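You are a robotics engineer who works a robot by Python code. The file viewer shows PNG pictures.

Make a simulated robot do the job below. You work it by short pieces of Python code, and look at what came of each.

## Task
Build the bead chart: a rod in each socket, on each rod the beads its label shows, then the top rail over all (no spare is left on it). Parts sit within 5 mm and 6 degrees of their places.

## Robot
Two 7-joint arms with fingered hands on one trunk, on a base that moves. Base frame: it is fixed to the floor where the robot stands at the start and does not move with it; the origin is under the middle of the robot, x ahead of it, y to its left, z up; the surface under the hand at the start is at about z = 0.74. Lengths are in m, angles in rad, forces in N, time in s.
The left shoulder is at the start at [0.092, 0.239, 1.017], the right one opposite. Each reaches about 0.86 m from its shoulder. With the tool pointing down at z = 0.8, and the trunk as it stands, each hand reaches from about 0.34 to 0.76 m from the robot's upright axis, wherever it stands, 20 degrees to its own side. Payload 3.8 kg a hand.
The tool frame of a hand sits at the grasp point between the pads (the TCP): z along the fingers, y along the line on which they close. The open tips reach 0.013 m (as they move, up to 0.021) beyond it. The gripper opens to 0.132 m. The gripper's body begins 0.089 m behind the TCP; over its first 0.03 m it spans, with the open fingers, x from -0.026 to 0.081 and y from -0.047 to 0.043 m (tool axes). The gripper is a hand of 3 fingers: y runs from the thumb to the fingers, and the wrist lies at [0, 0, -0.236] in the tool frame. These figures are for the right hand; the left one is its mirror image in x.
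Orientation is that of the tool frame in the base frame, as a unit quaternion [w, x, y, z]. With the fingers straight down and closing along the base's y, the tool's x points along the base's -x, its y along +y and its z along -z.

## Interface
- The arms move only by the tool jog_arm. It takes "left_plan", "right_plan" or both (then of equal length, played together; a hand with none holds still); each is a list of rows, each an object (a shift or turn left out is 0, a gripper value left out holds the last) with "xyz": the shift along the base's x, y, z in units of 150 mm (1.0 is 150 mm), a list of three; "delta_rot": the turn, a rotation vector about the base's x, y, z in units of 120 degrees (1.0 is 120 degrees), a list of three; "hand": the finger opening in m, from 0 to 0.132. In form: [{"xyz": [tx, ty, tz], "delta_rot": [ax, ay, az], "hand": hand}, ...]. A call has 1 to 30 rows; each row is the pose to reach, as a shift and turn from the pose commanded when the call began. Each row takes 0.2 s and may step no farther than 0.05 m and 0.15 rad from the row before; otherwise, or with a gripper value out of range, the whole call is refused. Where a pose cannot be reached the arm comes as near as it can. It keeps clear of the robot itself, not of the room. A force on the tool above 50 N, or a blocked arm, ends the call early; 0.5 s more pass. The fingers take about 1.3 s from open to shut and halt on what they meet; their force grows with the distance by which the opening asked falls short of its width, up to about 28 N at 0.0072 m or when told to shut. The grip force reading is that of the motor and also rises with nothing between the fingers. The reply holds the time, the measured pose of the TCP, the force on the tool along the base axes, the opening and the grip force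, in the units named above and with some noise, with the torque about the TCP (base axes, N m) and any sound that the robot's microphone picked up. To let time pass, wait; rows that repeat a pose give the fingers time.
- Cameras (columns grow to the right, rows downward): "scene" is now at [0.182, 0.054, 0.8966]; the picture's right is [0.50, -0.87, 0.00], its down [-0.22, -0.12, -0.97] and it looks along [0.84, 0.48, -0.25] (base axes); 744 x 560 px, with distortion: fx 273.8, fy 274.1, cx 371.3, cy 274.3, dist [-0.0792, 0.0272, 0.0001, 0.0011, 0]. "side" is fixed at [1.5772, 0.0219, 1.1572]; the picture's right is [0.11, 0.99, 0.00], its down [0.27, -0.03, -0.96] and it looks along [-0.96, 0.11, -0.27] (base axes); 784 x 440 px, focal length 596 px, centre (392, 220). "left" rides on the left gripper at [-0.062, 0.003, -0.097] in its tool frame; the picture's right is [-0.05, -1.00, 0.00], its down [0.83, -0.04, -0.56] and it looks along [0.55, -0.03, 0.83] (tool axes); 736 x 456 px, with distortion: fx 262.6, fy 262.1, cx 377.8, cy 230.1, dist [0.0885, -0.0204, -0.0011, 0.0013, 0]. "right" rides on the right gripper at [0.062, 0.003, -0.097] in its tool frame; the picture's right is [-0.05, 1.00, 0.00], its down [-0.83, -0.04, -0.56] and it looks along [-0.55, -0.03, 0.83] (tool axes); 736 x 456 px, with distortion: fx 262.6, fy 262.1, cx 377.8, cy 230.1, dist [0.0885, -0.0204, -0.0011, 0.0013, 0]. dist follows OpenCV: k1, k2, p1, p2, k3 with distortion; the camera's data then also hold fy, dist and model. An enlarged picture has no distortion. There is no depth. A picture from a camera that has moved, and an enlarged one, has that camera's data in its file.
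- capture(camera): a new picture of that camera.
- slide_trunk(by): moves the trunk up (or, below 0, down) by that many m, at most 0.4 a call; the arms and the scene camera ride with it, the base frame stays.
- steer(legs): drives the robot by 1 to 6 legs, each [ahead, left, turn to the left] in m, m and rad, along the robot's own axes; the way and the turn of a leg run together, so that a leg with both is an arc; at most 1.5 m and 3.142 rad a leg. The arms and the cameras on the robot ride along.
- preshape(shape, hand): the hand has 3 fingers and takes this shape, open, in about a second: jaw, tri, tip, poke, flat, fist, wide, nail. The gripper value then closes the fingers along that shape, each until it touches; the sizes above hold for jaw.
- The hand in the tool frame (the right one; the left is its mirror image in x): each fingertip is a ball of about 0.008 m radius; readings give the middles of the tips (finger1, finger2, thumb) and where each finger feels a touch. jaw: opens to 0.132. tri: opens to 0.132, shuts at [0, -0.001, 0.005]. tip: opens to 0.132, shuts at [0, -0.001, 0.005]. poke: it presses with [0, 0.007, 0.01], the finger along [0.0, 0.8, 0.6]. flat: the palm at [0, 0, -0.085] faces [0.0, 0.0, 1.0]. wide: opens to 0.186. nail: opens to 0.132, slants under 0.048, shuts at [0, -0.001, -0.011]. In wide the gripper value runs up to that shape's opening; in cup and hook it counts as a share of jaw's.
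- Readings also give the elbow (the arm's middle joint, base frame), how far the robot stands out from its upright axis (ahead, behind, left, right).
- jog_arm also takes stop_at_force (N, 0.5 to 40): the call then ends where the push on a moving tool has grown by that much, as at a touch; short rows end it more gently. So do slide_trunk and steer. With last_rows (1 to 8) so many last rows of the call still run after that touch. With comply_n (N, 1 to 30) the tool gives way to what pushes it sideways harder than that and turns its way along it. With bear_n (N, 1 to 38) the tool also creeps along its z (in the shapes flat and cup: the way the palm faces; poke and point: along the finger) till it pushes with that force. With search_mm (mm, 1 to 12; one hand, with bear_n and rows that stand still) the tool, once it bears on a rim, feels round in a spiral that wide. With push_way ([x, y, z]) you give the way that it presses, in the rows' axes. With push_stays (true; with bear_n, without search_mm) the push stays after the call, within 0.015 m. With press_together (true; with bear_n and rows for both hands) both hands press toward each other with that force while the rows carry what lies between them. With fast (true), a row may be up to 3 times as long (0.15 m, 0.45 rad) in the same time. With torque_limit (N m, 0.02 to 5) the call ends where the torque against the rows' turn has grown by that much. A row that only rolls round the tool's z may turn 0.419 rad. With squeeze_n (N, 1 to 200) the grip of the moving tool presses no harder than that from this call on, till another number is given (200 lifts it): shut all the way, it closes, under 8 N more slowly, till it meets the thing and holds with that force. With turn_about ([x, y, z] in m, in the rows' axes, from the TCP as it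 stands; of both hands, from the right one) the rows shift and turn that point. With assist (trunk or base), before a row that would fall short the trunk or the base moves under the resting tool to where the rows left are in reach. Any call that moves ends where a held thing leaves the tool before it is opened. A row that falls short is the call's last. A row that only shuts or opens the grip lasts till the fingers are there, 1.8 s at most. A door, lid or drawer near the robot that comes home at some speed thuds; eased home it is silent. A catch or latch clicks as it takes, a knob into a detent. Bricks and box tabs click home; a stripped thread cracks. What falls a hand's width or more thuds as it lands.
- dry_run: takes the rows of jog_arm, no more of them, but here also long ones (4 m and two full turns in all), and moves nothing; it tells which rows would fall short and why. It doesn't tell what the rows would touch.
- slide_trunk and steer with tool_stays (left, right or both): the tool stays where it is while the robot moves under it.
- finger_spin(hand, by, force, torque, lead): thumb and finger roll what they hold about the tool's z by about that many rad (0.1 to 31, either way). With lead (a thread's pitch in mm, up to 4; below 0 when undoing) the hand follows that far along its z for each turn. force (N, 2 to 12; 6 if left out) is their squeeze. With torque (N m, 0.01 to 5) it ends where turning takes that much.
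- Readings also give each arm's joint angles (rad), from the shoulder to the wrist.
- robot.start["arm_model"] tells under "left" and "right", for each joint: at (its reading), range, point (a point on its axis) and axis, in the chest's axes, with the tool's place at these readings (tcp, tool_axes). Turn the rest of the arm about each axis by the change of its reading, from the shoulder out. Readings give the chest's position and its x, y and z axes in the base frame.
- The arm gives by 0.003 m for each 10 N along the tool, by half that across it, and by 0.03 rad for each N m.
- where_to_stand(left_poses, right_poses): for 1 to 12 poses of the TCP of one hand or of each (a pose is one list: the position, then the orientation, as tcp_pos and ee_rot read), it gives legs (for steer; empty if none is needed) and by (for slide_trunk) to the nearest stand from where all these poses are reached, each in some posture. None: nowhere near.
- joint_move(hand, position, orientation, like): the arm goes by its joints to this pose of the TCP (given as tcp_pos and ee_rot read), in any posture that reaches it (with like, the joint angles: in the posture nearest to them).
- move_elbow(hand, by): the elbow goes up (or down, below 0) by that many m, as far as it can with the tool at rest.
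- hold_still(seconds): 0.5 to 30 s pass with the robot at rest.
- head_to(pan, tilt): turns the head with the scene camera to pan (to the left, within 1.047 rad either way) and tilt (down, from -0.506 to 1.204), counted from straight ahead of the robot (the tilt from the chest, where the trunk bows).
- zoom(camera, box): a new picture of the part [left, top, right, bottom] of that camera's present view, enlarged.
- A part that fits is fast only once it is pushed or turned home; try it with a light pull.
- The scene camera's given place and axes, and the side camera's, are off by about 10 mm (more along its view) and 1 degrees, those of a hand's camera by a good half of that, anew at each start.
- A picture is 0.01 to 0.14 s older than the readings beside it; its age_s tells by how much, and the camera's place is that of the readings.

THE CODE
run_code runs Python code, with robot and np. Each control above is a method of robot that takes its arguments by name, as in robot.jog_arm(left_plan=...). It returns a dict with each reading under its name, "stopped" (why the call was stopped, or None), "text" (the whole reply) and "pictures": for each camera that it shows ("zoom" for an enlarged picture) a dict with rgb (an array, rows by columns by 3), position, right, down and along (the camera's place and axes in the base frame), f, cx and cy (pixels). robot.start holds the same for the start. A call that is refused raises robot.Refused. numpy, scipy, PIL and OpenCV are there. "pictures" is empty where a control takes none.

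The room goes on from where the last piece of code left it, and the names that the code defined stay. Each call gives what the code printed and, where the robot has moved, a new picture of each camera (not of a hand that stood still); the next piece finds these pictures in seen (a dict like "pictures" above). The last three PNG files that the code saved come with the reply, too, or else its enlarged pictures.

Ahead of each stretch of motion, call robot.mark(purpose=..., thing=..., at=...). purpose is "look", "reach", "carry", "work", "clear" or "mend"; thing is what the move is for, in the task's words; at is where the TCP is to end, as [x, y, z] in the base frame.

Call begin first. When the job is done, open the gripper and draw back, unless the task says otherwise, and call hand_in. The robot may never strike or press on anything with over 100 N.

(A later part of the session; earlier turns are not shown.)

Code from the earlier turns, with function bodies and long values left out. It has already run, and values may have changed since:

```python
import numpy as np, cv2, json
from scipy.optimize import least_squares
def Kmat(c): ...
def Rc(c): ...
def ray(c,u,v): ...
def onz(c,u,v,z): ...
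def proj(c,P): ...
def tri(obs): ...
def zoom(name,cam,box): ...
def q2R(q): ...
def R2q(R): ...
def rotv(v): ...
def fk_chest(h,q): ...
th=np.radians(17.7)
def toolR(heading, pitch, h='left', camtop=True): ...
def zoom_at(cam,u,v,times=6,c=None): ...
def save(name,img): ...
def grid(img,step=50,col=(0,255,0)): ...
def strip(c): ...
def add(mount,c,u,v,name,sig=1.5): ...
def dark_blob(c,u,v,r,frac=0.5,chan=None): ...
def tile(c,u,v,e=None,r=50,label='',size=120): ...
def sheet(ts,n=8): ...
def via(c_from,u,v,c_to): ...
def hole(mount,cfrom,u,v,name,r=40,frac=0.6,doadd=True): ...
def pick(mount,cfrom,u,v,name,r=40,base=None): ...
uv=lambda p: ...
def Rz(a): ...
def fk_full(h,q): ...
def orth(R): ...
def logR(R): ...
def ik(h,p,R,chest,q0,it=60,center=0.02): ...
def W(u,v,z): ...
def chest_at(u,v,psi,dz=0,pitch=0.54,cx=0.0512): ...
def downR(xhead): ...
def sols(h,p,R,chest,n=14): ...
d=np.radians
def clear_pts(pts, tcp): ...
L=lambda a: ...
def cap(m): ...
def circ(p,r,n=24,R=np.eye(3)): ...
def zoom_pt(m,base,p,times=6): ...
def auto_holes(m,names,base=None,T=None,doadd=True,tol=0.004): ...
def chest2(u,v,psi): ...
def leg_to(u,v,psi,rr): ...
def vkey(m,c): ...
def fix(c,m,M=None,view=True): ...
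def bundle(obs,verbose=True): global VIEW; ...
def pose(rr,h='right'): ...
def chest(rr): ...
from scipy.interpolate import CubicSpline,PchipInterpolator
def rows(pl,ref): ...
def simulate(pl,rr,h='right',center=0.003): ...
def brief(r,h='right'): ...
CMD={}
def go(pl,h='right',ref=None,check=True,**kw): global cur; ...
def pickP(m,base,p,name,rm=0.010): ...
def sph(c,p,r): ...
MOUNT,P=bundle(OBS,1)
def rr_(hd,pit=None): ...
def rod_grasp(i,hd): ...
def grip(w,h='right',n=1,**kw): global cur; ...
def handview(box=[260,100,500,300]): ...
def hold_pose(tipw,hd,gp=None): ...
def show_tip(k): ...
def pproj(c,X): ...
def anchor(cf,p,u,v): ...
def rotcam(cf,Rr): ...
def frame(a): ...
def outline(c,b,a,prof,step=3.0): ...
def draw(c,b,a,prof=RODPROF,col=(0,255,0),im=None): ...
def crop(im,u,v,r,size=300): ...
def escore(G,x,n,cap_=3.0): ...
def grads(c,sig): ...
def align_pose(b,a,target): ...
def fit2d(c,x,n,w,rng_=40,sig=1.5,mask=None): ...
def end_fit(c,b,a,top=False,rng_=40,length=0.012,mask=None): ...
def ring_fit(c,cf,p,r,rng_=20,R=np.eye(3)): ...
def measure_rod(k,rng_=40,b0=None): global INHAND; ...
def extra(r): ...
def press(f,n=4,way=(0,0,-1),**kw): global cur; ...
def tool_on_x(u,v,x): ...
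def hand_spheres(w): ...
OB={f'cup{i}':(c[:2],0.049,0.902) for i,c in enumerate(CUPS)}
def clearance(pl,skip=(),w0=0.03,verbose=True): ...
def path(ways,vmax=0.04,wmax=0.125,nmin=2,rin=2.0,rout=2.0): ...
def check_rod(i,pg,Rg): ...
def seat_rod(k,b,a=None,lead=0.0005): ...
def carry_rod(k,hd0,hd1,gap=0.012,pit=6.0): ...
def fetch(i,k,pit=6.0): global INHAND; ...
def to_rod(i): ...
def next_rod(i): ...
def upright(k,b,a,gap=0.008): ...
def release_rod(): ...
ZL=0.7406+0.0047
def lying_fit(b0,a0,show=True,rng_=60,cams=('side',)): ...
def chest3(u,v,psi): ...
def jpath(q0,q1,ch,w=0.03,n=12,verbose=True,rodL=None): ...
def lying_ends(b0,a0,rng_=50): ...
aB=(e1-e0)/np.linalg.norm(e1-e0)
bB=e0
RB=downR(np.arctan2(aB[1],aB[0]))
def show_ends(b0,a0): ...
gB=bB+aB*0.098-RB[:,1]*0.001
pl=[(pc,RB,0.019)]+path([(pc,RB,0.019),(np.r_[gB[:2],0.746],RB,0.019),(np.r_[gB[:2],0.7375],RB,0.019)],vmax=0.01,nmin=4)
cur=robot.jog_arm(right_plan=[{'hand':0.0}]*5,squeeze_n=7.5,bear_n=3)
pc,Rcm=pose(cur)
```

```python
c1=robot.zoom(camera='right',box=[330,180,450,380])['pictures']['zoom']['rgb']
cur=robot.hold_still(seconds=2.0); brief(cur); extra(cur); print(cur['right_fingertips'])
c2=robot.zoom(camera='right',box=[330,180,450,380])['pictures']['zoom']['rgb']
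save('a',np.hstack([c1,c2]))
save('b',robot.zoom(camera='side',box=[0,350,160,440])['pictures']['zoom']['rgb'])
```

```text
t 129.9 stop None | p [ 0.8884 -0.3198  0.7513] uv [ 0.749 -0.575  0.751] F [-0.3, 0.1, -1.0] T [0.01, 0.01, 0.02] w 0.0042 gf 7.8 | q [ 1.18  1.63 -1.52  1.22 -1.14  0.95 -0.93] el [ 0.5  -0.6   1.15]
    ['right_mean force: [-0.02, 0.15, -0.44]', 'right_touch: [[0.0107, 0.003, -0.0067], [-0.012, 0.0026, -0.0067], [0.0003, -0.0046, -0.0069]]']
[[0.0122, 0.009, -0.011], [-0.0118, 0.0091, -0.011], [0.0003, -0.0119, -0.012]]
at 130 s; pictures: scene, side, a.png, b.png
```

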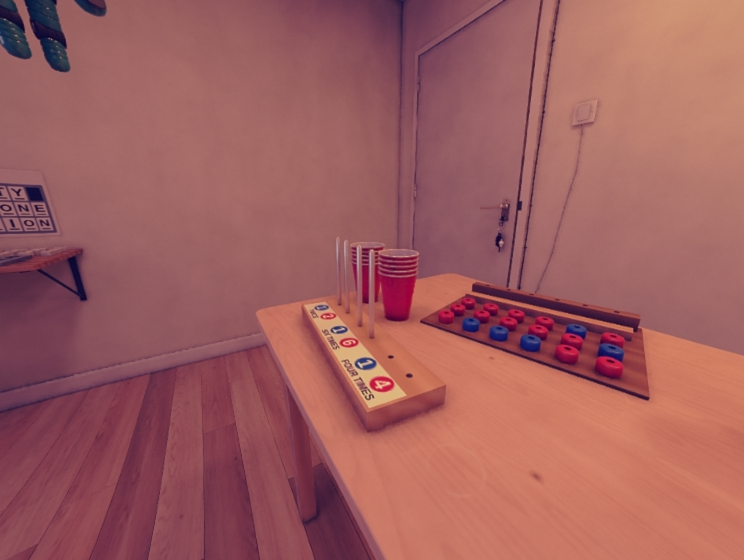

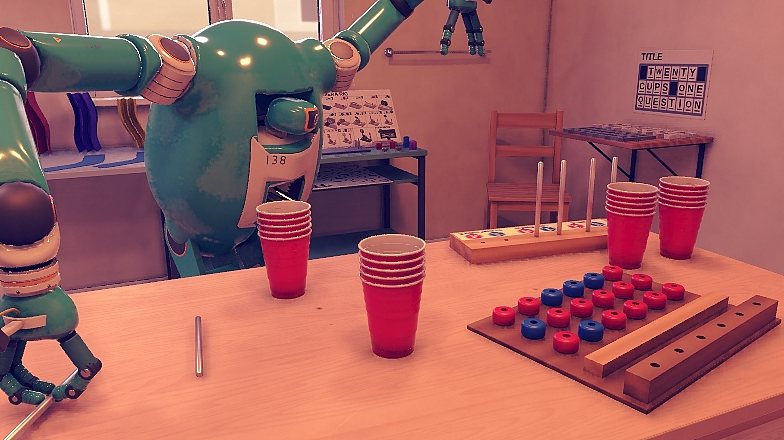

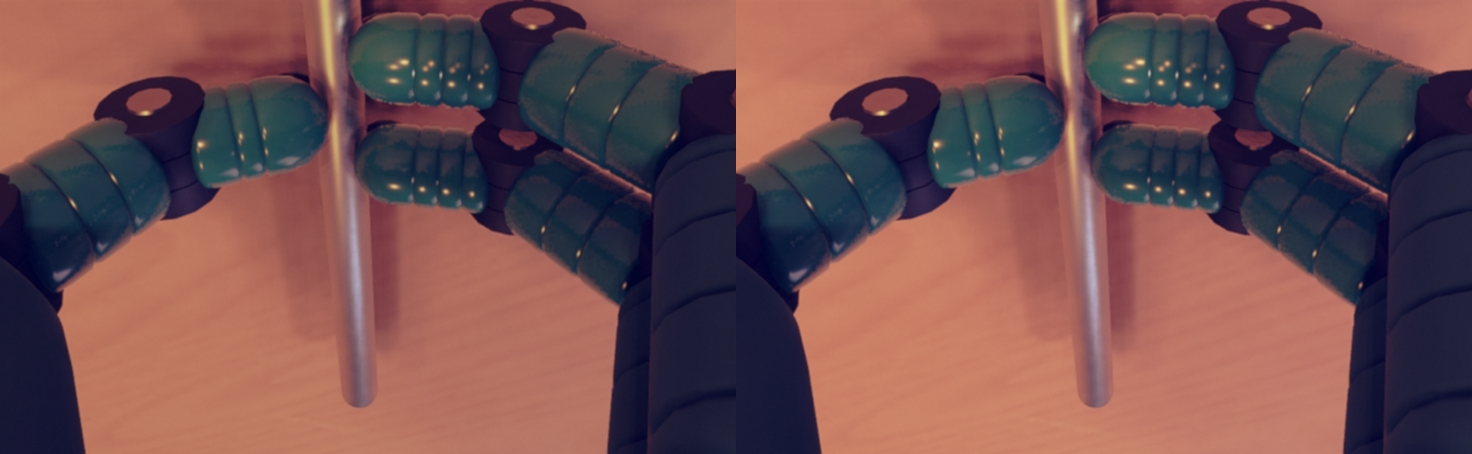

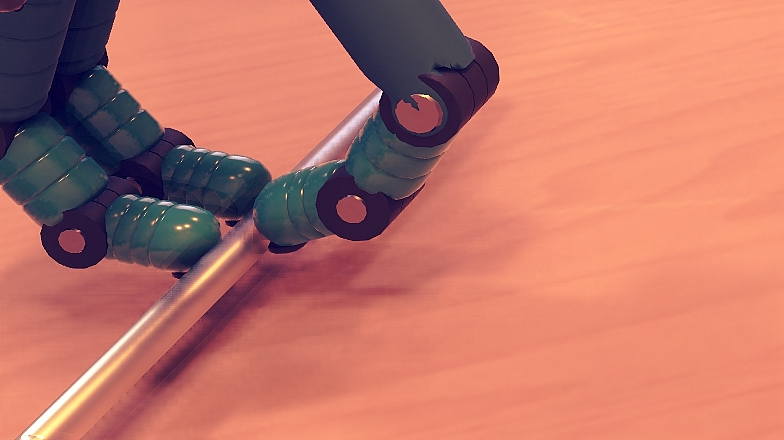

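```python
def rod_clear(pl,Lb,Lt,zt=-0.005):
    best=(9,None)
    for j,(p,R,g) in enumerate(pl):
        X=p+np.array([[s,0,zt] for s in np.linspace(-Lb,Lt,12)])@R.T
        for n,(xy,r,zt_) in OB.items():
            dd=np.hypot(np.maximum(np.linalg.norm(X[:,:2]-xy,axis=1)-r,0),np.maximum(X[:,2]-zt_,0)).min()-0.005
            if dd<best[0]: best=(round(float(dd),3),n,j)
    print('rod clear',best,'lowest',min((p-R[:,0]*Lb)[2] for p,R,g in pl).round(3)); return best[0]
ch=chest(cur); q0=np.array(cur['right_joint angles']); pc,Rcm=CMD['right']
pUp=W(0.74,-0.47,0.93); RUp=downR(th+d(-5))
pl1=path([(pc,Rcm,None),(W(0.745,-0.52,0.80),downR(th+d(-17)),None),(pUp,RUp,None)],vmax=0.03,rin=3,rout=3); print(len(pl1)); simulate(pl1,cur)
q=q0
for p,R,g in pl1: q,e,m,pts=ik('right',p,R,ch,q,it=14,center=0.003)
pMid=W(0.78,-0.30,1.03); RMid=rr_(22,0)
qm,e,m,pts=ik('right',pMid,RMid,ch,np.array([1.3,1.6,-1.7,2.1,-0.6,-0.8,-2.2]),it=40,center=0.01); print(qm,e,m)
jp=jpath(q,qm,ch,n=8,rodL=0.098); clearance(jp); rod_clear(jp,0.098,0.092)
Rk=rr_(48,0); pk=P['K4']+[0,0,0.098+0.014]+Rk[:,2]*0.005
pl2=path([(pMid,RMid,None),(W(0.70,-0.10,1.03),rr_(33,0),None),(W(0.585,0.12,0.99),rr_(44,0),None),(pk+[0,0,0.03],Rk,None),(pk,Rk,None)],vmax=0.036,rin=3,rout=4)
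fake=dict(cur); fake['right_joint angles']=qm; print(len(pl2)); simulate(pl2,fake); clearance(pl2); rod_clear(pl2,0.098,0.092)
```

```text
11
0 [ 0.75 -0.57  0.75] [ 1.18  1.64 -1.5   1.24 -1.17  0.96 -0.91] e0 m0.92 c0.06 [ 0.5  -0.61  1.15]
3 [ 0.75 -0.52  0.79] [ 1.24  1.69 -1.43  1.41 -1.28  1.05 -0.83] e0 m0.87 c0.10 [ 0.49 -0.61  1.17]
6 [ 0.74 -0.49  0.86] [ 1.34  1.75 -1.32  1.53 -1.33  1.23 -0.84] e0 m0.77 c0.17 [ 0.49 -0.61  1.19]
9 [ 0.74 -0.47  0.93] [ 1.42  1.78 -1.23  1.56 -1.32  1.4  -0.88] e0 m0.61 c0.24 [ 0.48 -0.61  1.21]
10 [ 0.74 -0.47  0.93] [ 1.42  1.78 -1.22  1.55 -1.32  1.41 -0.88] e0 m0.60 c0.24 [ 0.48 -0.61  1.21]
[ 1.2001  1.799  -1.3722  2.2794 -0.5392 -1.0488 -2.4861] 1.9675159943996247e-16 0.23384667444148732
0.0 [ 0.74 -0.47  0.93] z axis [ 0.  0. -1.] c0.240 [ 0.48 -0.61  1.21] [ 0.64 -0.46  0.93]
0.12 [ 0.75 -0.4   0.92] z axis [ 0.12  0.23 -0.97] c0.222 [ 0.48 -0.61  1.2 ] [ 0.66 -0.41  0.9 ]
0.25 [ 0.76 -0.33  0.92] z axis [ 0.23  0.45 -0.86] c0.204 [ 0.48 -0.62  1.2 ] [ 0.67 -0.36  0.88]
0.38 [ 0.77 -0.28  0.93] z axis [ 0.33  0.62 -0.71] c0.178 [ 0.48 -0.62  1.2 ] [ 0.69 -0.31  0.88]
0.5 [ 0.77 -0.24  0.96] z axis [ 0.44  0.73 -0.53] c0.163 [ 0.48 -0.62  1.2 ] [ 0.71 -0.26  0.88]
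0.62 [ 0.77 -0.23  0.98] z axis [ 0.56  0.75 -0.35] c0.159 [ 0.48 -0.62  1.2 ] [ 0.73 -0.24  0.9 ]
0.75 [ 0.78 -0.23  1.01] z axis [ 0.69  0.7  -0.19] c0.162 [ 0.47 -0.62  1.2 ] [ 0.75 -0.23  0.91]
0.88 [ 0.78 -0.26  1.02] z axis [ 0.82  0.57 -0.07] c0.150 [ 0.47 -0.62  1.19] [ 0.77 -0.25  0.93]
1.0 [ 0.78 -0.3   1.03] z axis [0.93 0.37 0.  ] c0.132 [ 0.47 -0.62  1.19] [ 0.78 -0.3   0.93]
clear [('cup1', (0.0702, 4)), ('cup0', (0.1386, 8)), ('K3', (0.5854, 5)), ('cup2', (0.6131, 5))]
rod clear (0.054, 'cup1', 6) lowest 0.878
23
0 [ 0.78 -0.29  1.03] [ 1.2   1.79 -1.36  2.28 -0.53 -1.05 -2.5 ] e0 m0.23 c0.13 [ 0.47 -0.62  1.19]
3 [ 0.75 -0.22  1.03] [ 1.25  1.61 -1.33  2.34 -0.45 -1.15 -2.68] e0 m0.18 c0.09 [ 0.51 -0.59  1.16]
6 [ 0.71 -0.12  1.03] [ 1.38  1.34 -1.36  2.34 -0.37 -1.29 -2.85] e0 m0.15 c0.08 [ 0.55 -0.53  1.12]
9 [ 0.66 -0.02  1.02] [ 1.51  1.06 -1.45  2.26 -0.34 -1.41 -2.92] e0 m0.08 c0.07 [ 0.58 -0.44  1.1 ]
12 [0.61 0.07 1.  ] [ 1.62  0.77 -1.55  2.09 -0.33 -1.47 -2.89] e0 m0.11 c0.07 [ 0.58 -0.34  1.09]
15 [0.56 0.16 0.98] [ 1.7   0.48 -1.62  1.85 -0.3  -1.48 -2.83] e0 m0.17 c0.08 [ 0.55 -0.25  1.08]
18 [0.51 0.24 0.95] [ 1.74  0.17 -1.68  1.51 -0.26 -1.42 -2.76] e0 m0.25 c0.10 [ 0.5  -0.17  1.06]
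21 [0.5  0.26 0.89] [ 1.68  0.03 -1.77  1.28 -0.3  -1.36 -2.65] e0 m0.35 c0.06 [ 0.46 -0.15  1.03]
22 [0.5  0.26 0.89] [ 1.68  0.02 -1.78  1.27 -0.3  -1.36 -2.64] e0 m0.36 c0.06 [ 0.46 -0.15  1.03]
clear [('K3', (0.0389, 20)), ('cup0', (0.0751, 10)), ('K2', (0.0929, 22)), ('cup1', (0.1059, 6))]
rod clear (0.028, 'cup1', 5) lowest 0.789
at 130 s; pictures: none, as the robot has not moved
```

```python
robot.mark(purpose='mend',thing='rod',at=L(pk-[0,0,0.04]))
go(pl1); extra(cur); assert not cur['stopped']
pMid=W(0.78,-0.30,1.04)
cur=robot.joint_move(hand='right',position=L(pMid),orientation=R2q(RMid),like=L(qm)); brief(cur); extra(cur); CMD['right']=(pMid,RMid)
print(cur['right_fingertips'])
```

```text
t 132.5 stop None | p [ 0.8494 -0.2226  0.9308] uv [ 0.742 -0.47   0.931] F [0.4, -0.6, -0.9] T [0.01, 0.01, -0.02] w 0.0042 gf 7.5 | q [ 1.48  1.79 -1.3   1.55 -1.31  1.4  -0.9 ] el [ 0.48 -0.61  1.21]
    ['right_touch: [[0.0111, 0.0027, -0.0066], [-0.0125, 0.0028, -0.0074], [0.0012, -0.0064, -0.006]]']
Traceback (most recent call last):
  File "code80", line 5, in <module>
    cur=robot.joint_move(hand='right',position=L(pMid),orientation=R2q(RMid),like=L(qm)); brief(cur); extra(cur); CMD['right']=(pMid,RMid)
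Refused: it found no way there; nothing moved
at 133 s; pictures: scene, right, side
```

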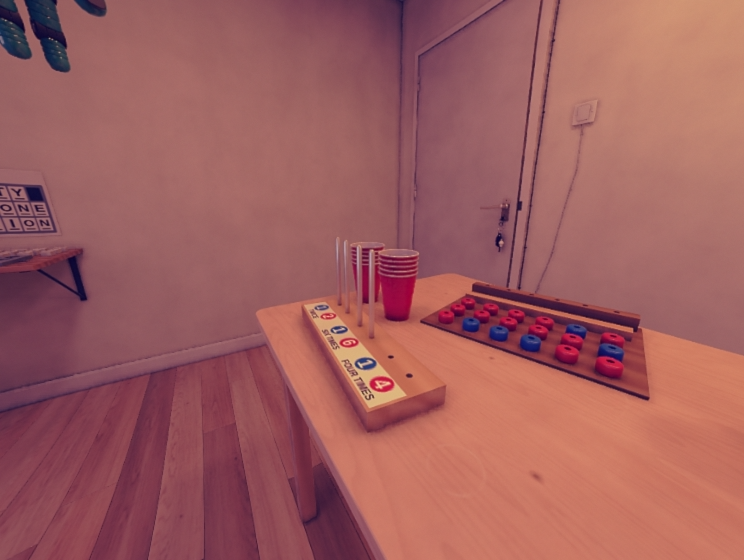

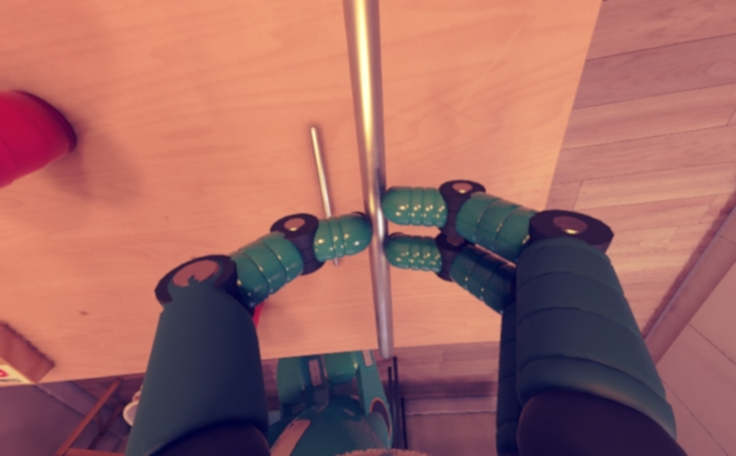

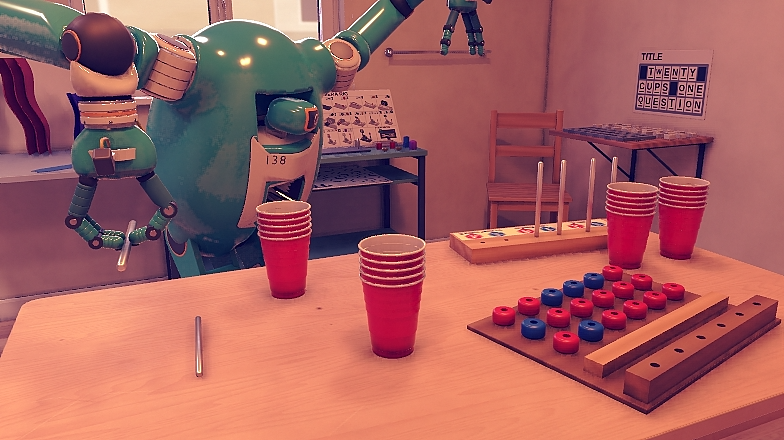

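```python
ch=chest(cur); q0=np.array(cur['right_joint angles']); pc,Rcm=CMD['right']
for pm,hd in ((W(0.78,-0.30,1.04),22),(W(0.82,-0.30,1.04),20),(W(0.85,-0.33,1.03),15)):
    Rm=rr_(hd,0)
    qm,e,m,pts=ik('right',pm,Rm,ch,np.array([1.45,1.7,-1.6,2.1,-0.6,-0.8,-2.2]),it=40,center=0.002); print(qm.round(2),round(m,2))
    jp=jpath(q0,qm,ch,n=16,verbose=False); off=pc-jp[0][0]
    plj=path([(pc,Rcm,None)]+[(p+off,R,None) for p,R,_ in jp[1:]],vmax=0.035,wmax=0.11,rin=3,rout=3); print(len(plj))
    print(robot.dry_run(right_plan=rows(plj,(pc,Rcm)))['text'])
```

```text
[ 1.4   1.82 -1.57  2.29 -0.53 -1.04 -2.48] 0.22
23
every row is in reach
right fingertips at the last pose, as now bent (base frame): [[0.831, -0.062, 1.052], [0.831, -0.062, 1.028], [0.817, -0.046, 1.04]]
[ 1.44  1.76 -1.56  2.16 -0.48 -1.   -2.48] 0.35
23
every row is in reach
right fingertips at the last pose, as now bent (base frame): [[0.869, -0.049, 1.052], [0.869, -0.049, 1.028], [0.855, -0.033, 1.04]]
[ 1.43  1.73 -1.57  2.06 -0.46 -1.   -2.46] 0.46
23
every row is in reach
right fingertips at the last pose, as now bent (base frame): [[0.905, -0.068, 1.042], [0.905, -0.069, 1.018], [0.893, -0.051, 1.03]]
at 133 s; pictures: scene, side
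```

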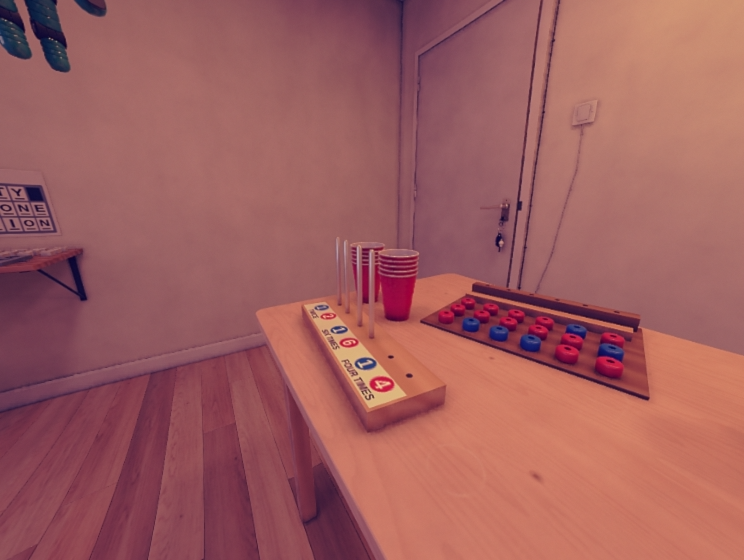

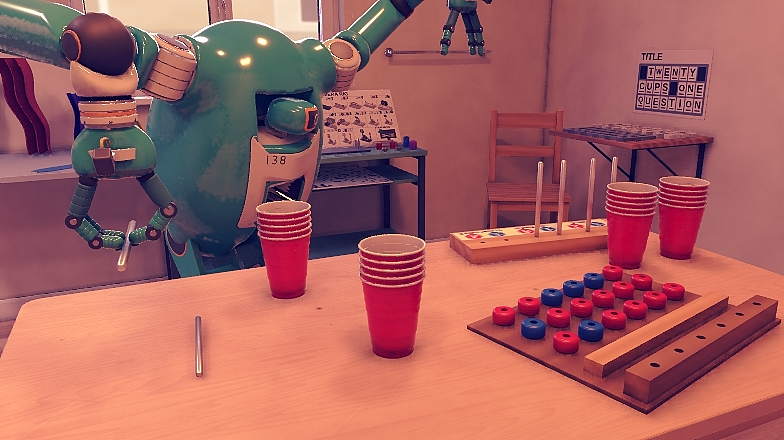

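```python
def turn_and_carry(k,Lb,hdk,gap=0.014):
    ch=chest(cur); q0=np.array(cur['right_joint angles']); pc,Rcm=CMD['right']
    pm=W(0.75,-0.16,1.06); Rm=rr_(31,0)
    qm,e,m,pts=ik('right',pm,Rm,ch,np.array([1.6,1.4,-1.7,2.2,-0.4,-1.1,-2.5]),it=40,center=0.002); print(qm.round(2),round(m,2))
    jp=jpath(q0,qm,ch,n=16,verbose=False); off=pc-jp[0][0]
    plj=path([(pc,Rcm,None)]+[(p+off,R,None) for p,R,_ in jp[1:]],vmax=0.035,wmax=0.11,rin=3,rout=2)
    Rk=rr_(hdk,0); pk=P[f'K{k}']+[0,0,Lb+gap]+Rk[:,2]*0.005; b=uv(pk)
    pl2=path([plj[-1],(W(0.68,-0.03,1.045),rr_(37,0),None),(W(b[0]+0.085,b[1]-0.12,0.99),rr_(hdk-4,0),None),(pk+[0,0,0.03],Rk,None),(pk,Rk,None)],vmax=0.036,rin=2,rout=4)
    print(len(plj),len(pl2)); simulate(plj+pl2,cur); c1=clearance(plj+pl2); c2=rod_clear(plj+pl2,Lb,0.19-Lb)
    n=30-len(plj); seq=plj+[pl2[int(i)] for i in np.linspace(2,len(pl2)-1,n)]
    t=robot.dry_run(right_plan=rows(seq,(pc,Rcm)))['text']; print(t)
    return plj,pl2,min(c1,c2),t
plj,pl2,c,t=turn_and_carry(4,0.098,48)
if c>0.02 and 'every row' in t:
    go(plj); extra(cur)
    if not cur['stopped']: go(pl2); extra(cur)
```

```text
[ 1.68  1.53 -1.66  2.3  -0.35 -1.14 -2.67] 0.21
24 19
0 [ 0.74 -0.47  0.93] [ 1.48  1.79 -1.29  1.56 -1.31  1.39 -0.9 ] e0 m0.62 c0.24 [ 0.48 -0.61  1.21]
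3 [ 0.75 -0.41  0.92] [ 1.43  1.76 -1.24  1.61 -1.25  1.21 -1.03] e0 m0.80 c0.23 [ 0.48 -0.61  1.2 ]
6 [ 0.76 -0.33  0.92] [ 1.37  1.73 -1.18  1.69 -1.17  0.96 -1.2 ] e0 m0.83 c0.20 [ 0.49 -0.61  1.19]
9 [ 0.76 -0.25  0.94] [ 1.3   1.69 -1.11  1.77 -1.1   0.7  -1.37] e0 m0.74 c0.16 [ 0.5  -0.6   1.18]
12 [ 0.75 -0.18  0.98] [ 1.23  1.64 -1.04  1.87 -1.11  0.39 -1.49] e0 m0.65 c0.14 [ 0.5  -0.6   1.17]
15 [ 0.75 -0.13  1.02] [ 1.02  1.54 -0.78  1.98 -2.04  0.18 -0.75] e0 m0.54 c0.13 [ 0.51 -0.59  1.13]
18 [ 0.75 -0.12  1.05] [ 0.67  1.11 -0.22  2.1  -2.68  0.53 -0.62] e0 m0.18 c0.14 [ 0.49 -0.57  0.99]
21 [ 0.75 -0.14  1.06] [ 0.6   0.54  0.06  2.23 -2.85  0.89 -1.15] e34 m0.01 c0.03 [ 0.43 -0.47  0.86]
24 [ 0.75 -0.15  1.06] [ 0.66  0.05  0.29  2.27 -2.85  1.02 -1.72] e44 m0.01 c-0.01 [ 0.37 -0.33  0.83]
27 [ 0.7  -0.07  1.05] [ 0.72 -0.39  0.33  2.27 -2.85  0.99 -2.14] e69 m0.01 c0.02 [ 0.29 -0.22  0.85]
30 [0.65 0.02 1.03] [ 0.6  -0.39  0.06  2.17 -2.85  0.83 -2.09] e94 m0.01 c0.03 [ 0.26 -0.23  0.84]
33 [0.6  0.11 1.  ] [ 0.51 -0.39 -0.06  1.98 -2.85  0.63 -2.16] e89 m0.01 c0.02 [ 0.24 -0.24  0.84]
36 [0.55 0.19 0.97] [ 0.45 -0.39 -0.07  1.78 -2.85  0.44 -2.39] e189 m0.01 c0.03 [ 0.23 -0.25  0.83]
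39 [0.5  0.26 0.93] [ 0.42 -0.39 -0.05  1.59 -2.85  0.26 -2.65] e350 m0.01 c0.01 [ 0.22 -0.26  0.83]
42 [0.5  0.26 0.89] [ 0.43 -0.39 -0.06  1.46 -2.85  0.13 -2.68] e345 m0.01 c-0.02 [ 0.22 -0.26  0.83]
clear [('K3', (0.0389, 40)), ('cup1', (0.0433, 12)), ('cup0', (0.0926, 30)), ('K2', (0.0929, 42))]
rod clear (0.037, 'cup1', 15) lowest 0.789
every row is in reach
right fingertips at the last pose, as now bent (base frame): [[0.399, 0.387, 0.898], [0.399, 0.387, 0.874], [0.379, 0.395, 0.886]]
t 137.8 stop None | p [0.7632 0.0757 1.0605] uv [ 0.75 -0.16  1.06] F [-0.9, 0.0, -0.4] T [-0.04, 0.01, 0.01] w 0.004 gf 7.7 | q [ 2.04  1.49 -2.1   2.3  -0.38 -1.19 -2.5 ] el [ 0.54 -0.53  1.23]
    ['right_touch: [[0.0145, 0.0033, -0.0049], [-0.0138, 0.0031, -0.0053], [-0.0003, -0.006, -0.0065]]']
t 142.0 stop None | p [0.3944 0.4005 0.8866] uv [0.497 0.262 0.887] F [0.3, -0.4, -0.5] T [0.0, 0.04, 0.01] w 0.0031 gf 7.4 | q [ 1.77  0.   -1.9   1.28 -0.2  -1.39 -2.54] el [ 0.46 -0.13  1.06]
    ['right_touch: [[0.0122, 0.0031, -0.0066], [-0.0106, 0.0028, -0.0066], [-0.0003, -0.0059, -0.0053]]']
at 142 s; pictures: scene, right, side
```

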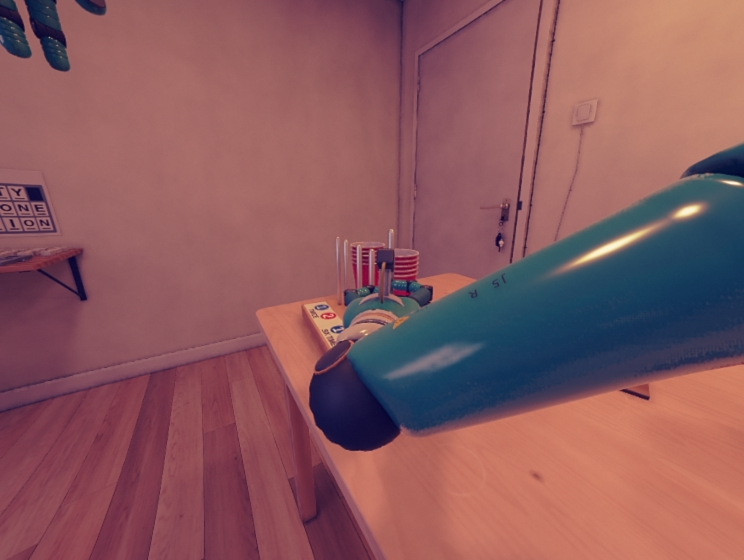

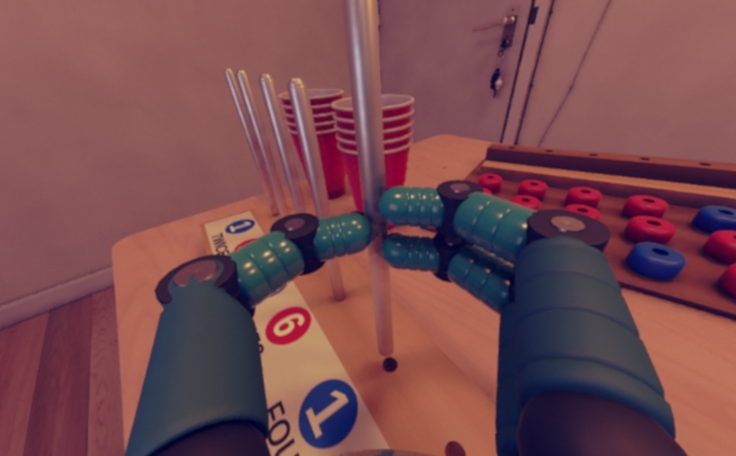

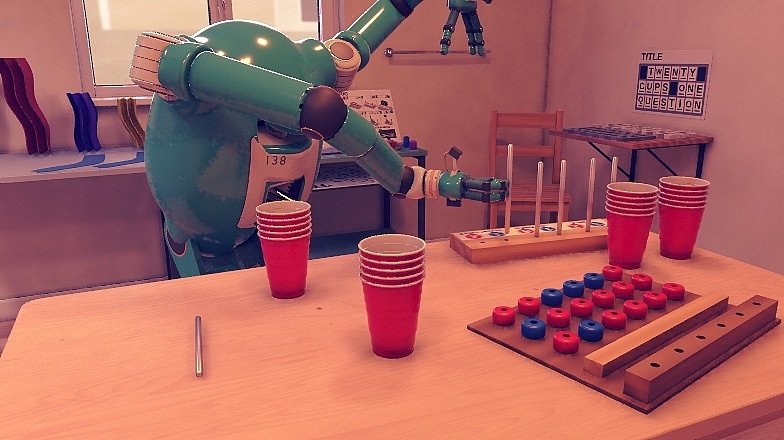

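```python
GN=np.array([0,-0.0014,-0.0052])
def measure_rod2(k,Lb=0.098,rng_=30,b0=None):
    pt,Rt=pose(cur); g=pt+Rt@GN; K=P[f'K{k}']
    if b0 is None: b0=g-Rt[:,0]*Lb
    a=(g-b0)/np.linalg.norm(g-b0); views={}; masks={}; bs={m:cap(m) for m in('right','side')}
    for m in('right','side'):
        c,u,v=zoom_pt(m,bs[m],K+[0,0,0.008],5 if m=='right' else 6); cf=fix(c,m); u,v=pproj(cf,K)[0]
        sh,sc=ring_fit(c,cf,K,0.0052,24 if m=='right' else 8); views[m],Rr=anchor(cf,K,u+sh[0],v+sh[1]); print(m,'hole shift',sh,round(sc,2),end=' | ')
        mk=np.zeros(c['rgb'].shape[:2],np.uint8); cv2.polylines(mk,[np.int32(pproj(views[m],circ(K,0.0052,60))*16)],True,1,9 if m=='right' else 5,cv2.LINE_8,4); masks[m]=mk
        if m=='side':
            c2,_,_=zoom_pt(m,bs[m],b0+a*0.185); views['top']=rotcam(fix(c2,m),Rr)
    b=b0
    for it in range(2):
        ob={m:end_fit(views[m],b,a,rng_=(rng_ if m=='right' else rng_//2) if it==0 else 4,mask=masks[m]) for m in('right','side')}
        ob['top']=end_fit(views['top'],b,a,top=True,rng_=16 if it==0 else 4,length=0.012)
        def res(x):
            b_=x[:3]; a_=np.r_[x[3:],np.sqrt(max(1-x[3:]@x[3:],0))]; pin=Rt.T@(b_+a_*((g-b_)@a_)-g)
            return np.r_[(pproj(views['right'],b_)[0]-ob['right'][0])/1.5,(pproj(views['side'],b_)[0]-ob['side'][0])/1.2,(pproj(views['top'],b_+a_*0.19)[0]-ob['top'][0])/1.5,pin[1:]/0.0015]
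        s=least_squares(res,np.r_[b,a[:2]],loss='soft_l1',x_scale=0.001); b=s.x[:3]; a=np.r_[s.x[3:],np.sqrt(1-s.x[3:]@s.x[3:])]
    ims=[]
    for m in('right','side','top'):
        c=views[m]; im=draw(c,b,a); ctr=b+a*0.19 if m=='top' else (b+K)/2
        for p_ in pproj(c,circ(K,0.0052,16)): cv2.circle(im,(int(p_[0]*16),int(p_[1]*16)),8,(0,255,255),-1,cv2.LINE_AA,4)
        u,v=pproj(c,ctr)[0]; ims.append(crop(im,u,v,0.022*c['f']/((ctr-c['position'])@c['along']),360))
    save('m',np.hstack(ims)); at=Rt.T@a
    print('\nfoot-hole mm',((b-K)*1000).round(1),'res',s.fun.round(1),'scores',[round(o[1],2) for o in ob.values()],'\naxis',a,'tilt',np.degrees(np.arccos(a[2])).round(2),'in tool',at,'len below pinch',round((g-b)@a,4))
    return b,a
b,a=measure_rod2(4)
```

```text
right hole shift [ 0.5  10.25] 0.88 | side hole shift [0. 0.] 0.77 | 
foot-hole mm [-1.8  1.1 13.4] res [-0.  -0.3 -0.8  0.1 -0.1  0.3 -0.3  0.4] scores [np.float64(0.65), np.float64(0.77), np.float64(0.68)] 
axis [ 0.0004 -0.0014  1.    ] tilt 0.08 in tool [ 1.      0.0065 -0.003 ] len below pinch 0.0983
at 142 s; pictures: m.png
```

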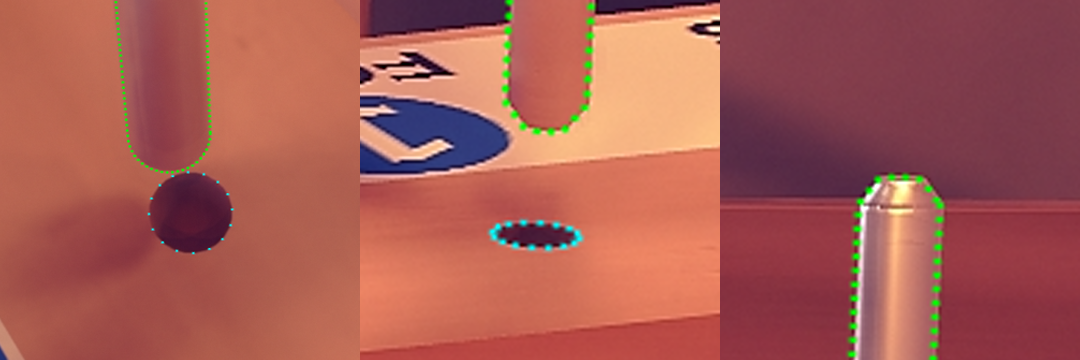

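```python
def seat_rod2(k,b):
    pc,Rcm=CMD['right']; K=P[f'K{k}']; gap=b[2]-K[2]; pn=pc+(K-b)*[1,1,0]; z0=pose(cur)[0][2]
    pl=[(pc+(pn-pc)*f-[0,0,dz],Rcm,None) for f,dz in ((0.6,gap*0.25),(1,gap*0.55),(1,gap-0.002))]
    pl+=[(pn-[0,0,gap+dz],Rcm,None) for dz in (0.001,0.004,0.008,0.013,0.018,0.022,0.025,0.027,0.029,0.031)]
    go(pl,stop_at_force=3); extra(cur)
    dep=z0-pose(cur)[0][2]-gap; print('depth in socket mm',round(dep*1000,1))
    T=[]
    for m in ('right','side'):
        c,u,v=zoom_pt(m,cap(m),K+[0,0,0.008]); T.append(crop(c['rgb'],u,v,180,360))
    save('m',np.hstack(T)); return dep
seat_rod2(4,b)
```

```text
t 145.1 stop stopped in row 13 (right hand): the force on the tool changed by as much as was asked; the commanded pose now lies on the row's line, as far along as the tool got | p [0.3966 0.3985 0.8455] uv [0.499 0.259 0.846] F [-0.2, 0.2, -0.9] T [0.05, 0.06, 0.0] w 0.0026 gf 7.9 | q [ 1.69 -0.05 -1.95  1.16 -0.25 -1.35 -2.49] el [ 0.45 -0.13  1.03]
    ['right_touch: [[0.0139, 0.0028, -0.0039], [-0.0117, 0.0028, -0.0036], [-0.0053, -0.0061, -0.0033]]', "stopped in row 13 (right hand): the force on the tool changed by as much as was asked; the commanded pose now lies on the row's line, as far along as the tool got"]
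depth in socket mm 27.7
at 145 s; pictures: scene, right, side, m.png
```

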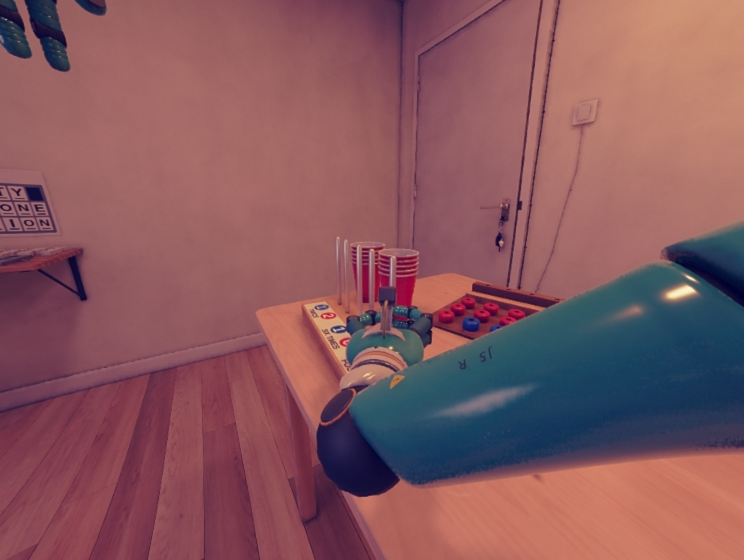

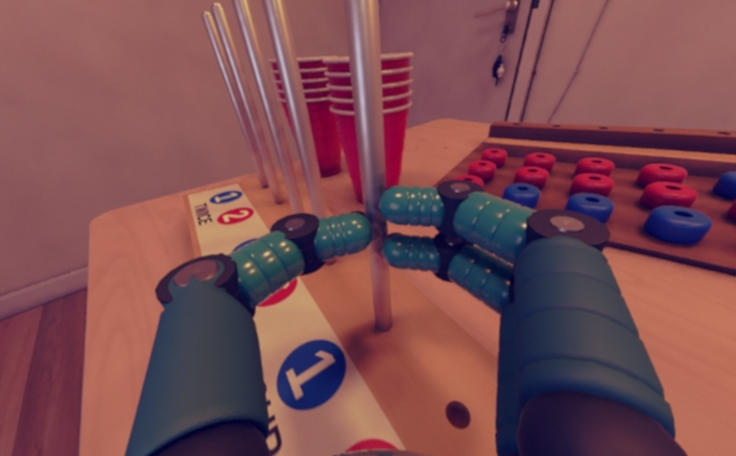

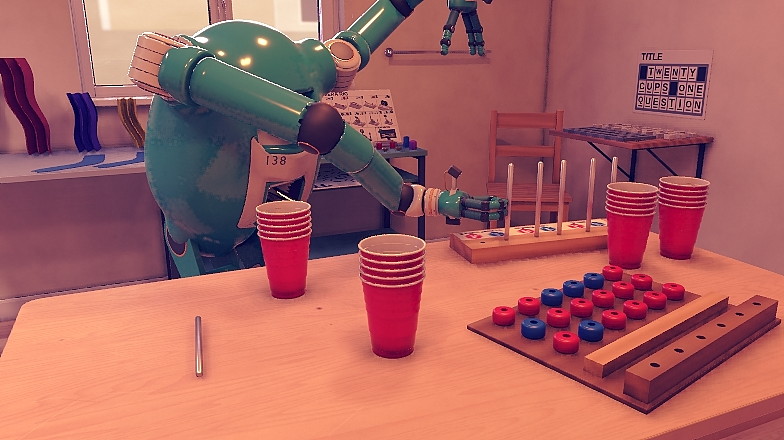

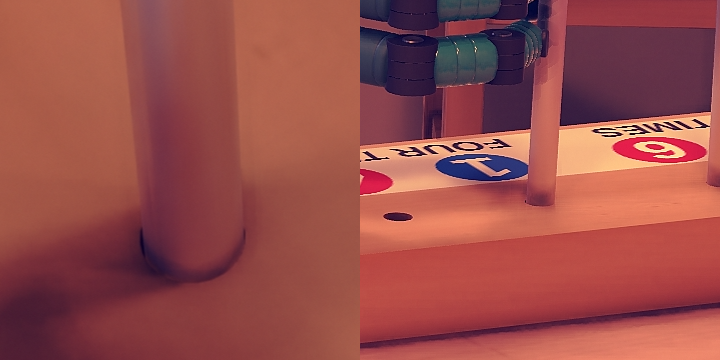

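```python
OB['K4']=(P['K4'][:2],0.006,0.94)
bA=np.array([0.6525,-0.1945,ZL]); aA=np.array([np.cos(d(11.6)),np.sin(d(11.6)),0]); gA=bA+aA*0.098; RA=downR(d(11.6))
pc,Rcm=pose(cur); ch=chest(cur); fw=Rcm[:,2]
pe=pc-fw*0.03+[0,0,0.03]
plr=[(pc,Rcm,0.022)]+path([(pc,Rcm,0.022),(pc-fw*0.02+[0,0,0.006],Rcm,0.022),(pe,Rcm,0.022)],vmax=0.02,rin=2,rout=1)
pm=W(0.72,-0.17,1.03); Rm=rr_(32,8)
pl1=path([(pe,Rcm,0.022),(W(0.565,0.11,0.97),rr_(44,3),0.022),(W(0.66,-0.05,1.02),rr_(37,5),0.022),(pm,Rm,0.022)],vmax=0.044,rin=2,rout=2)
simulate(plr+pl1,cur); clearance(plr+pl1)
qm,e,m,pts=ik('right',pm,Rm,ch,np.array([2.0,1.5,-2.1,2.3,-0.38,-1.19,-2.5]),it=40,center=0.001)
preA=np.r_[gA[:2],0.80]
qa,e,m,pts=ik('right',preA,RA,ch,np.array([1.4,1.7,-1.5,1.7,-1.4,1.1,-0.6]),it=40,center=0.001); print(qm.round(2),qa.round(2),m)
jp=jpath(qm,qa,ch,n=8); clearance(jp)
```

```text
0 [0.5  0.26 0.85] [ 1.68 -0.05 -1.94  1.15 -0.26 -1.35 -2.49] e0 m0.36 c0.02 [ 0.44 -0.13  1.02]
3 [0.48 0.24 0.87] [ 1.7   0.02 -1.9   1.35 -0.26 -1.46 -2.55] e0 m0.42 c0.04 [ 0.46 -0.14  1.04]
6 [0.5  0.21 0.9 ] [ 1.77  0.15 -1.87  1.56 -0.23 -1.53 -2.59] e0 m0.41 c0.08 [ 0.5  -0.16  1.07]
9 [0.56 0.12 0.97] [ 1.89  0.5  -1.87  1.98 -0.15 -1.6  -2.6 ] e0 m0.41 c0.09 [ 0.56 -0.24  1.14]
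12 [0.62 0.02 1.01] [ 1.96  0.87 -1.93  2.24 -0.16 -1.56 -2.58] e0 m0.27 c0.08 [ 0.58 -0.34  1.19]
15 [ 0.68 -0.09  1.03] [ 1.97  1.27 -2.    2.38 -0.23 -1.37 -2.59] e0 m0.13 c0.10 [ 0.57 -0.47  1.21]
18 [ 0.72 -0.17  1.03] [ 1.92  1.55 -1.97  2.4  -0.27 -1.15 -2.62] e0 m0.11 c0.11 [ 0.53 -0.55  1.22]
clear [('K4', (0.0029, 2)), ('K3', (0.0426, 0)), ('cup0', (0.0842, 13)), ('K2', (0.0972, 0))]
[ 1.98  1.54 -2.05  2.4  -0.28 -1.15 -2.6 ] [ 1.38  1.69 -1.48  1.91 -1.54  1.06 -0.44] 0.6037971749084801
0.0 [ 0.72 -0.17  1.03] z axis [ 0.84  0.52 -0.14] c0.111 [ 0.53 -0.55  1.22] 
0.12 [ 0.7  -0.13  1.02] z axis [ 0.69  0.71 -0.15] c0.106 [ 0.53 -0.55  1.22] 
0.25 [ 0.68 -0.11  1.  ] z axis [ 0.52  0.83 -0.21] c0.098 [ 0.53 -0.56  1.21] 
0.38 [ 0.66 -0.11  0.97] z axis [ 0.35  0.88 -0.32] c0.084 [ 0.52 -0.57  1.2 ] 
0.5 [ 0.64 -0.12  0.93] z axis [ 0.2   0.86 -0.47] c0.069 [ 0.52 -0.57  1.2 ] 
0.62 [ 0.63 -0.16  0.89] z axis [ 0.09  0.75 -0.65] c0.061 [ 0.51 -0.58  1.19] 
0.75 [ 0.64 -0.22  0.84] z axis [ 0.02  0.57 -0.82] c0.070 [ 0.51 -0.59  1.19] 
0.88 [ 0.65 -0.3   0.81] z axis [ 0.    0.31 -0.95] c0.101 [ 0.5  -0.59  1.18] 
1.0 [ 0.66 -0.39  0.8 ] z axis [-0.  0. -1.] c0.110 [ 0.5  -0.6   1.18] 
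clear [('cup1', (0.0524, 4)), ('cup0', (0.0555, 6)), ('K4', (0.3686, 3)), ('K3', (0.4324, 3))]
at 145 s; pictures: none, as the robot has not moved
```

```python
best=None
q_a,e,m,pts=ik('right',W(0.61,0.03,1.0),rr_(40,6),ch,np.array([1.96,0.87,-1.93,2.24,-0.16,-1.56,-2.58]),it=40,center=0.001)
for f6 in (0.15,0.3,0.45):
  for j4 in (2.2,2.3):
    qmid=q_a*0.4+qa*0.6; qmid[1]=1.62; qmid[3]=j4; qmid[0]=1.8; qmid[2]=-1.8
    qmid[4:]=q_a[4:]+(qa[4:]-q_a[4:])*(f6+0.15)
    cs_=CubicSpline([0,0.5,1],np.array([q_a,qmid,qa]),bc_type='natural'); jp=[]
    for s in np.linspace(0,1,21):
        t,Rt_,pts,_=fk_full('right',cs_(s)); jp.append((ch[0]+ch[1]@t,ch[1]@Rt_,0.026))
    ps=np.array([uv(p) for p,_,_ in jp]); c=clearance(jp,verbose=False)
    print(f6,j4,'clear',c,'len',np.linalg.norm(np.diff(ps,axis=0),axis=1).sum().round(2),'min z',ps[:,2].min().round(2),ps[::4].round(2).tolist())
    if best is None or c>best[0]: best=(c,jp)
jp=best[1]; off=preA-jp[-1][0]
ways=[(pe,Rcm,0.026),(W(0.545,0.14,0.95),rr_(45,3),0.026)]+[(p+off,R,0.026) for p,R,_ in jp[:-1]]+[(preA,RA,0.022)]
plb=path(ways,vmax=0.046,wmax=0.135,rin=2,rout=3); print(len(plb)); clearance(plb)
seq=[plr[-1]]+plb[1:6:2]+plb[6:]
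print(len(seq)); print(robot.dry_run(right_plan=rows(seq[:30],(pc,Rcm)))['text'])
```

```text
0.15 2.2 clear 0.0349 len 0.67 min z 0.8 [[0.61, 0.03, 1.0], [0.71, -0.06, 1.04], [0.76, -0.14, 1.07], [0.74, -0.15, 1.04], [0.68, -0.2, 0.91], [0.66, -0.39, 0.8]]
0.15 2.3 clear 0.051 len 0.63 min z 0.8 [[0.61, 0.03, 1.0], [0.69, -0.06, 1.04], [0.72, -0.12, 1.06], [0.7, -0.13, 1.03], [0.66, -0.19, 0.91], [0.66, -0.39, 0.8]]
0.3 2.2 clear 0.0472 len 0.57 min z 0.8 [[0.61, 0.03, 1.0], [0.67, -0.02, 1.04], [0.69, -0.08, 1.04], [0.68, -0.13, 0.98], [0.66, -0.23, 0.87], [0.66, -0.39, 0.8]]
0.3 2.3 clear 0.059 len 0.55 min z 0.8 [[0.61, 0.03, 1.0], [0.65, -0.01, 1.03], [0.65, -0.07, 1.04], [0.63, -0.12, 0.98], [0.63, -0.22, 0.87], [0.66, -0.39, 0.8]]
0.45 2.2 clear 0.0593 len 0.52 min z 0.8 [[0.61, 0.03, 1.0], [0.63, 0.01, 1.03], [0.62, -0.06, 1.0], [0.62, -0.16, 0.92], [0.64, -0.28, 0.84], [0.66, -0.39, 0.8]]
0.45 2.3 clear 0.023 len 0.54 min z 0.8 [[0.61, 0.03, 1.0], [0.6, 0.02, 1.03], [0.57, -0.05, 1.0], [0.57, -0.15, 0.92], [0.62, -0.26, 0.84], [0.66, -0.39, 0.8]]
28
clear [('K4', (0.0115, 1)), ('cup0', (0.0594, 20)), ('K3', (0.0746, 0)), ('cup1', (0.0793, 17))]
26
every row is in reach
right fingertips at the last pose, as now bent (base frame): [[0.762, -0.179, 0.812], [0.739, -0.184, 0.813], [0.746, -0.162, 0.813]]
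at 145 s; pictures: scene, side
```

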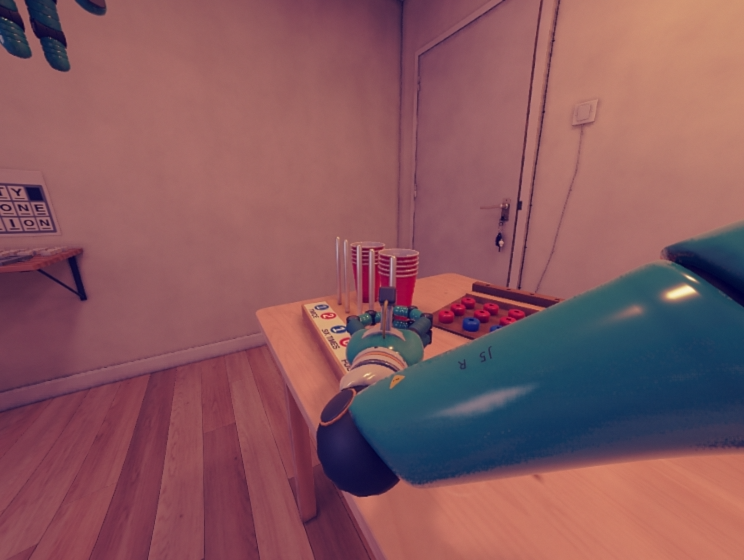

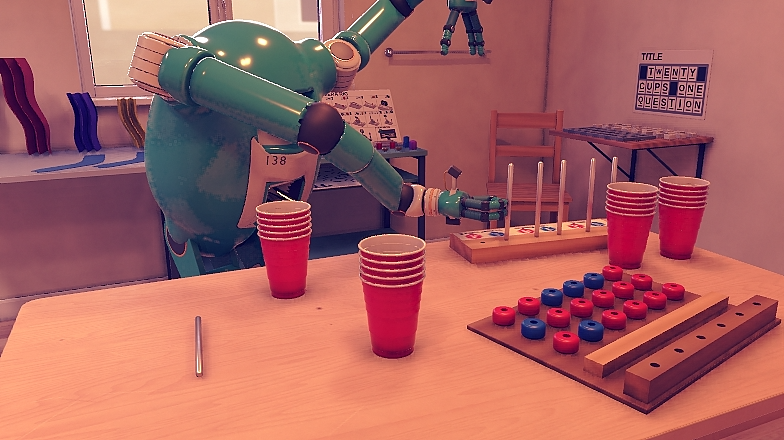

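```python
robot.mark(purpose='clear',thing='rod',at=L(pe)); CMD['right']=None
go([(p,R,0.026) for p,R,_ in plr],ref=(pc,Rcm))
robot.mark(purpose='mend',thing='rod',at=L(np.r_[gA[:2],0.7365]))
go(plb); print(pose(cur)[0]-preA,logR(pose(cur)[1]@RA.T))
oo=show_ends(bA,aA)
```

```text
t 147.6 stop None | p [0.3857 0.3729 0.8772] uv [0.481 0.238 0.877] F [0.2, -0.2, -0.2] T [-0.01, -0.04, 0.02] w 0.0246 gf 0.0 | q [ 1.75  0.03 -1.92  1.39 -0.22 -1.48 -2.55] el [ 0.46 -0.14  1.05]
t 153.7 stop None | p [ 0.7515 -0.1734  0.8013] uv [ 0.663 -0.394  0.801] F [0.0, 0.1, 1.6] T [-0.02, 0.05, 0.02] w 0.023 gf 0.1 | q [ 1.96  1.65 -2.16  1.9  -1.46  0.92 -0.46] el [ 0.51 -0.57  1.22]
[0.003  0.0014 0.0013] [-0.0038 -0.0024 -0.0001]
Traceback (most recent call last):
  File "code87", line 6, in <module>
    oo=show_ends(bA,aA)
  File "code74", line 5, in show_ends
    e=b0+a0*0.19*top; c,u,v=zoom_pt('right',base,e,4); cf=fix(c,'right',view=False); r=0.018*cf['f']/((e-cf['position'])@cf['along'])
                      ^^^^^
TypeError: cannot unpack non-iterable NoneType object
at 154 s; pictures: scene, right, side, 542_zoom.png
```

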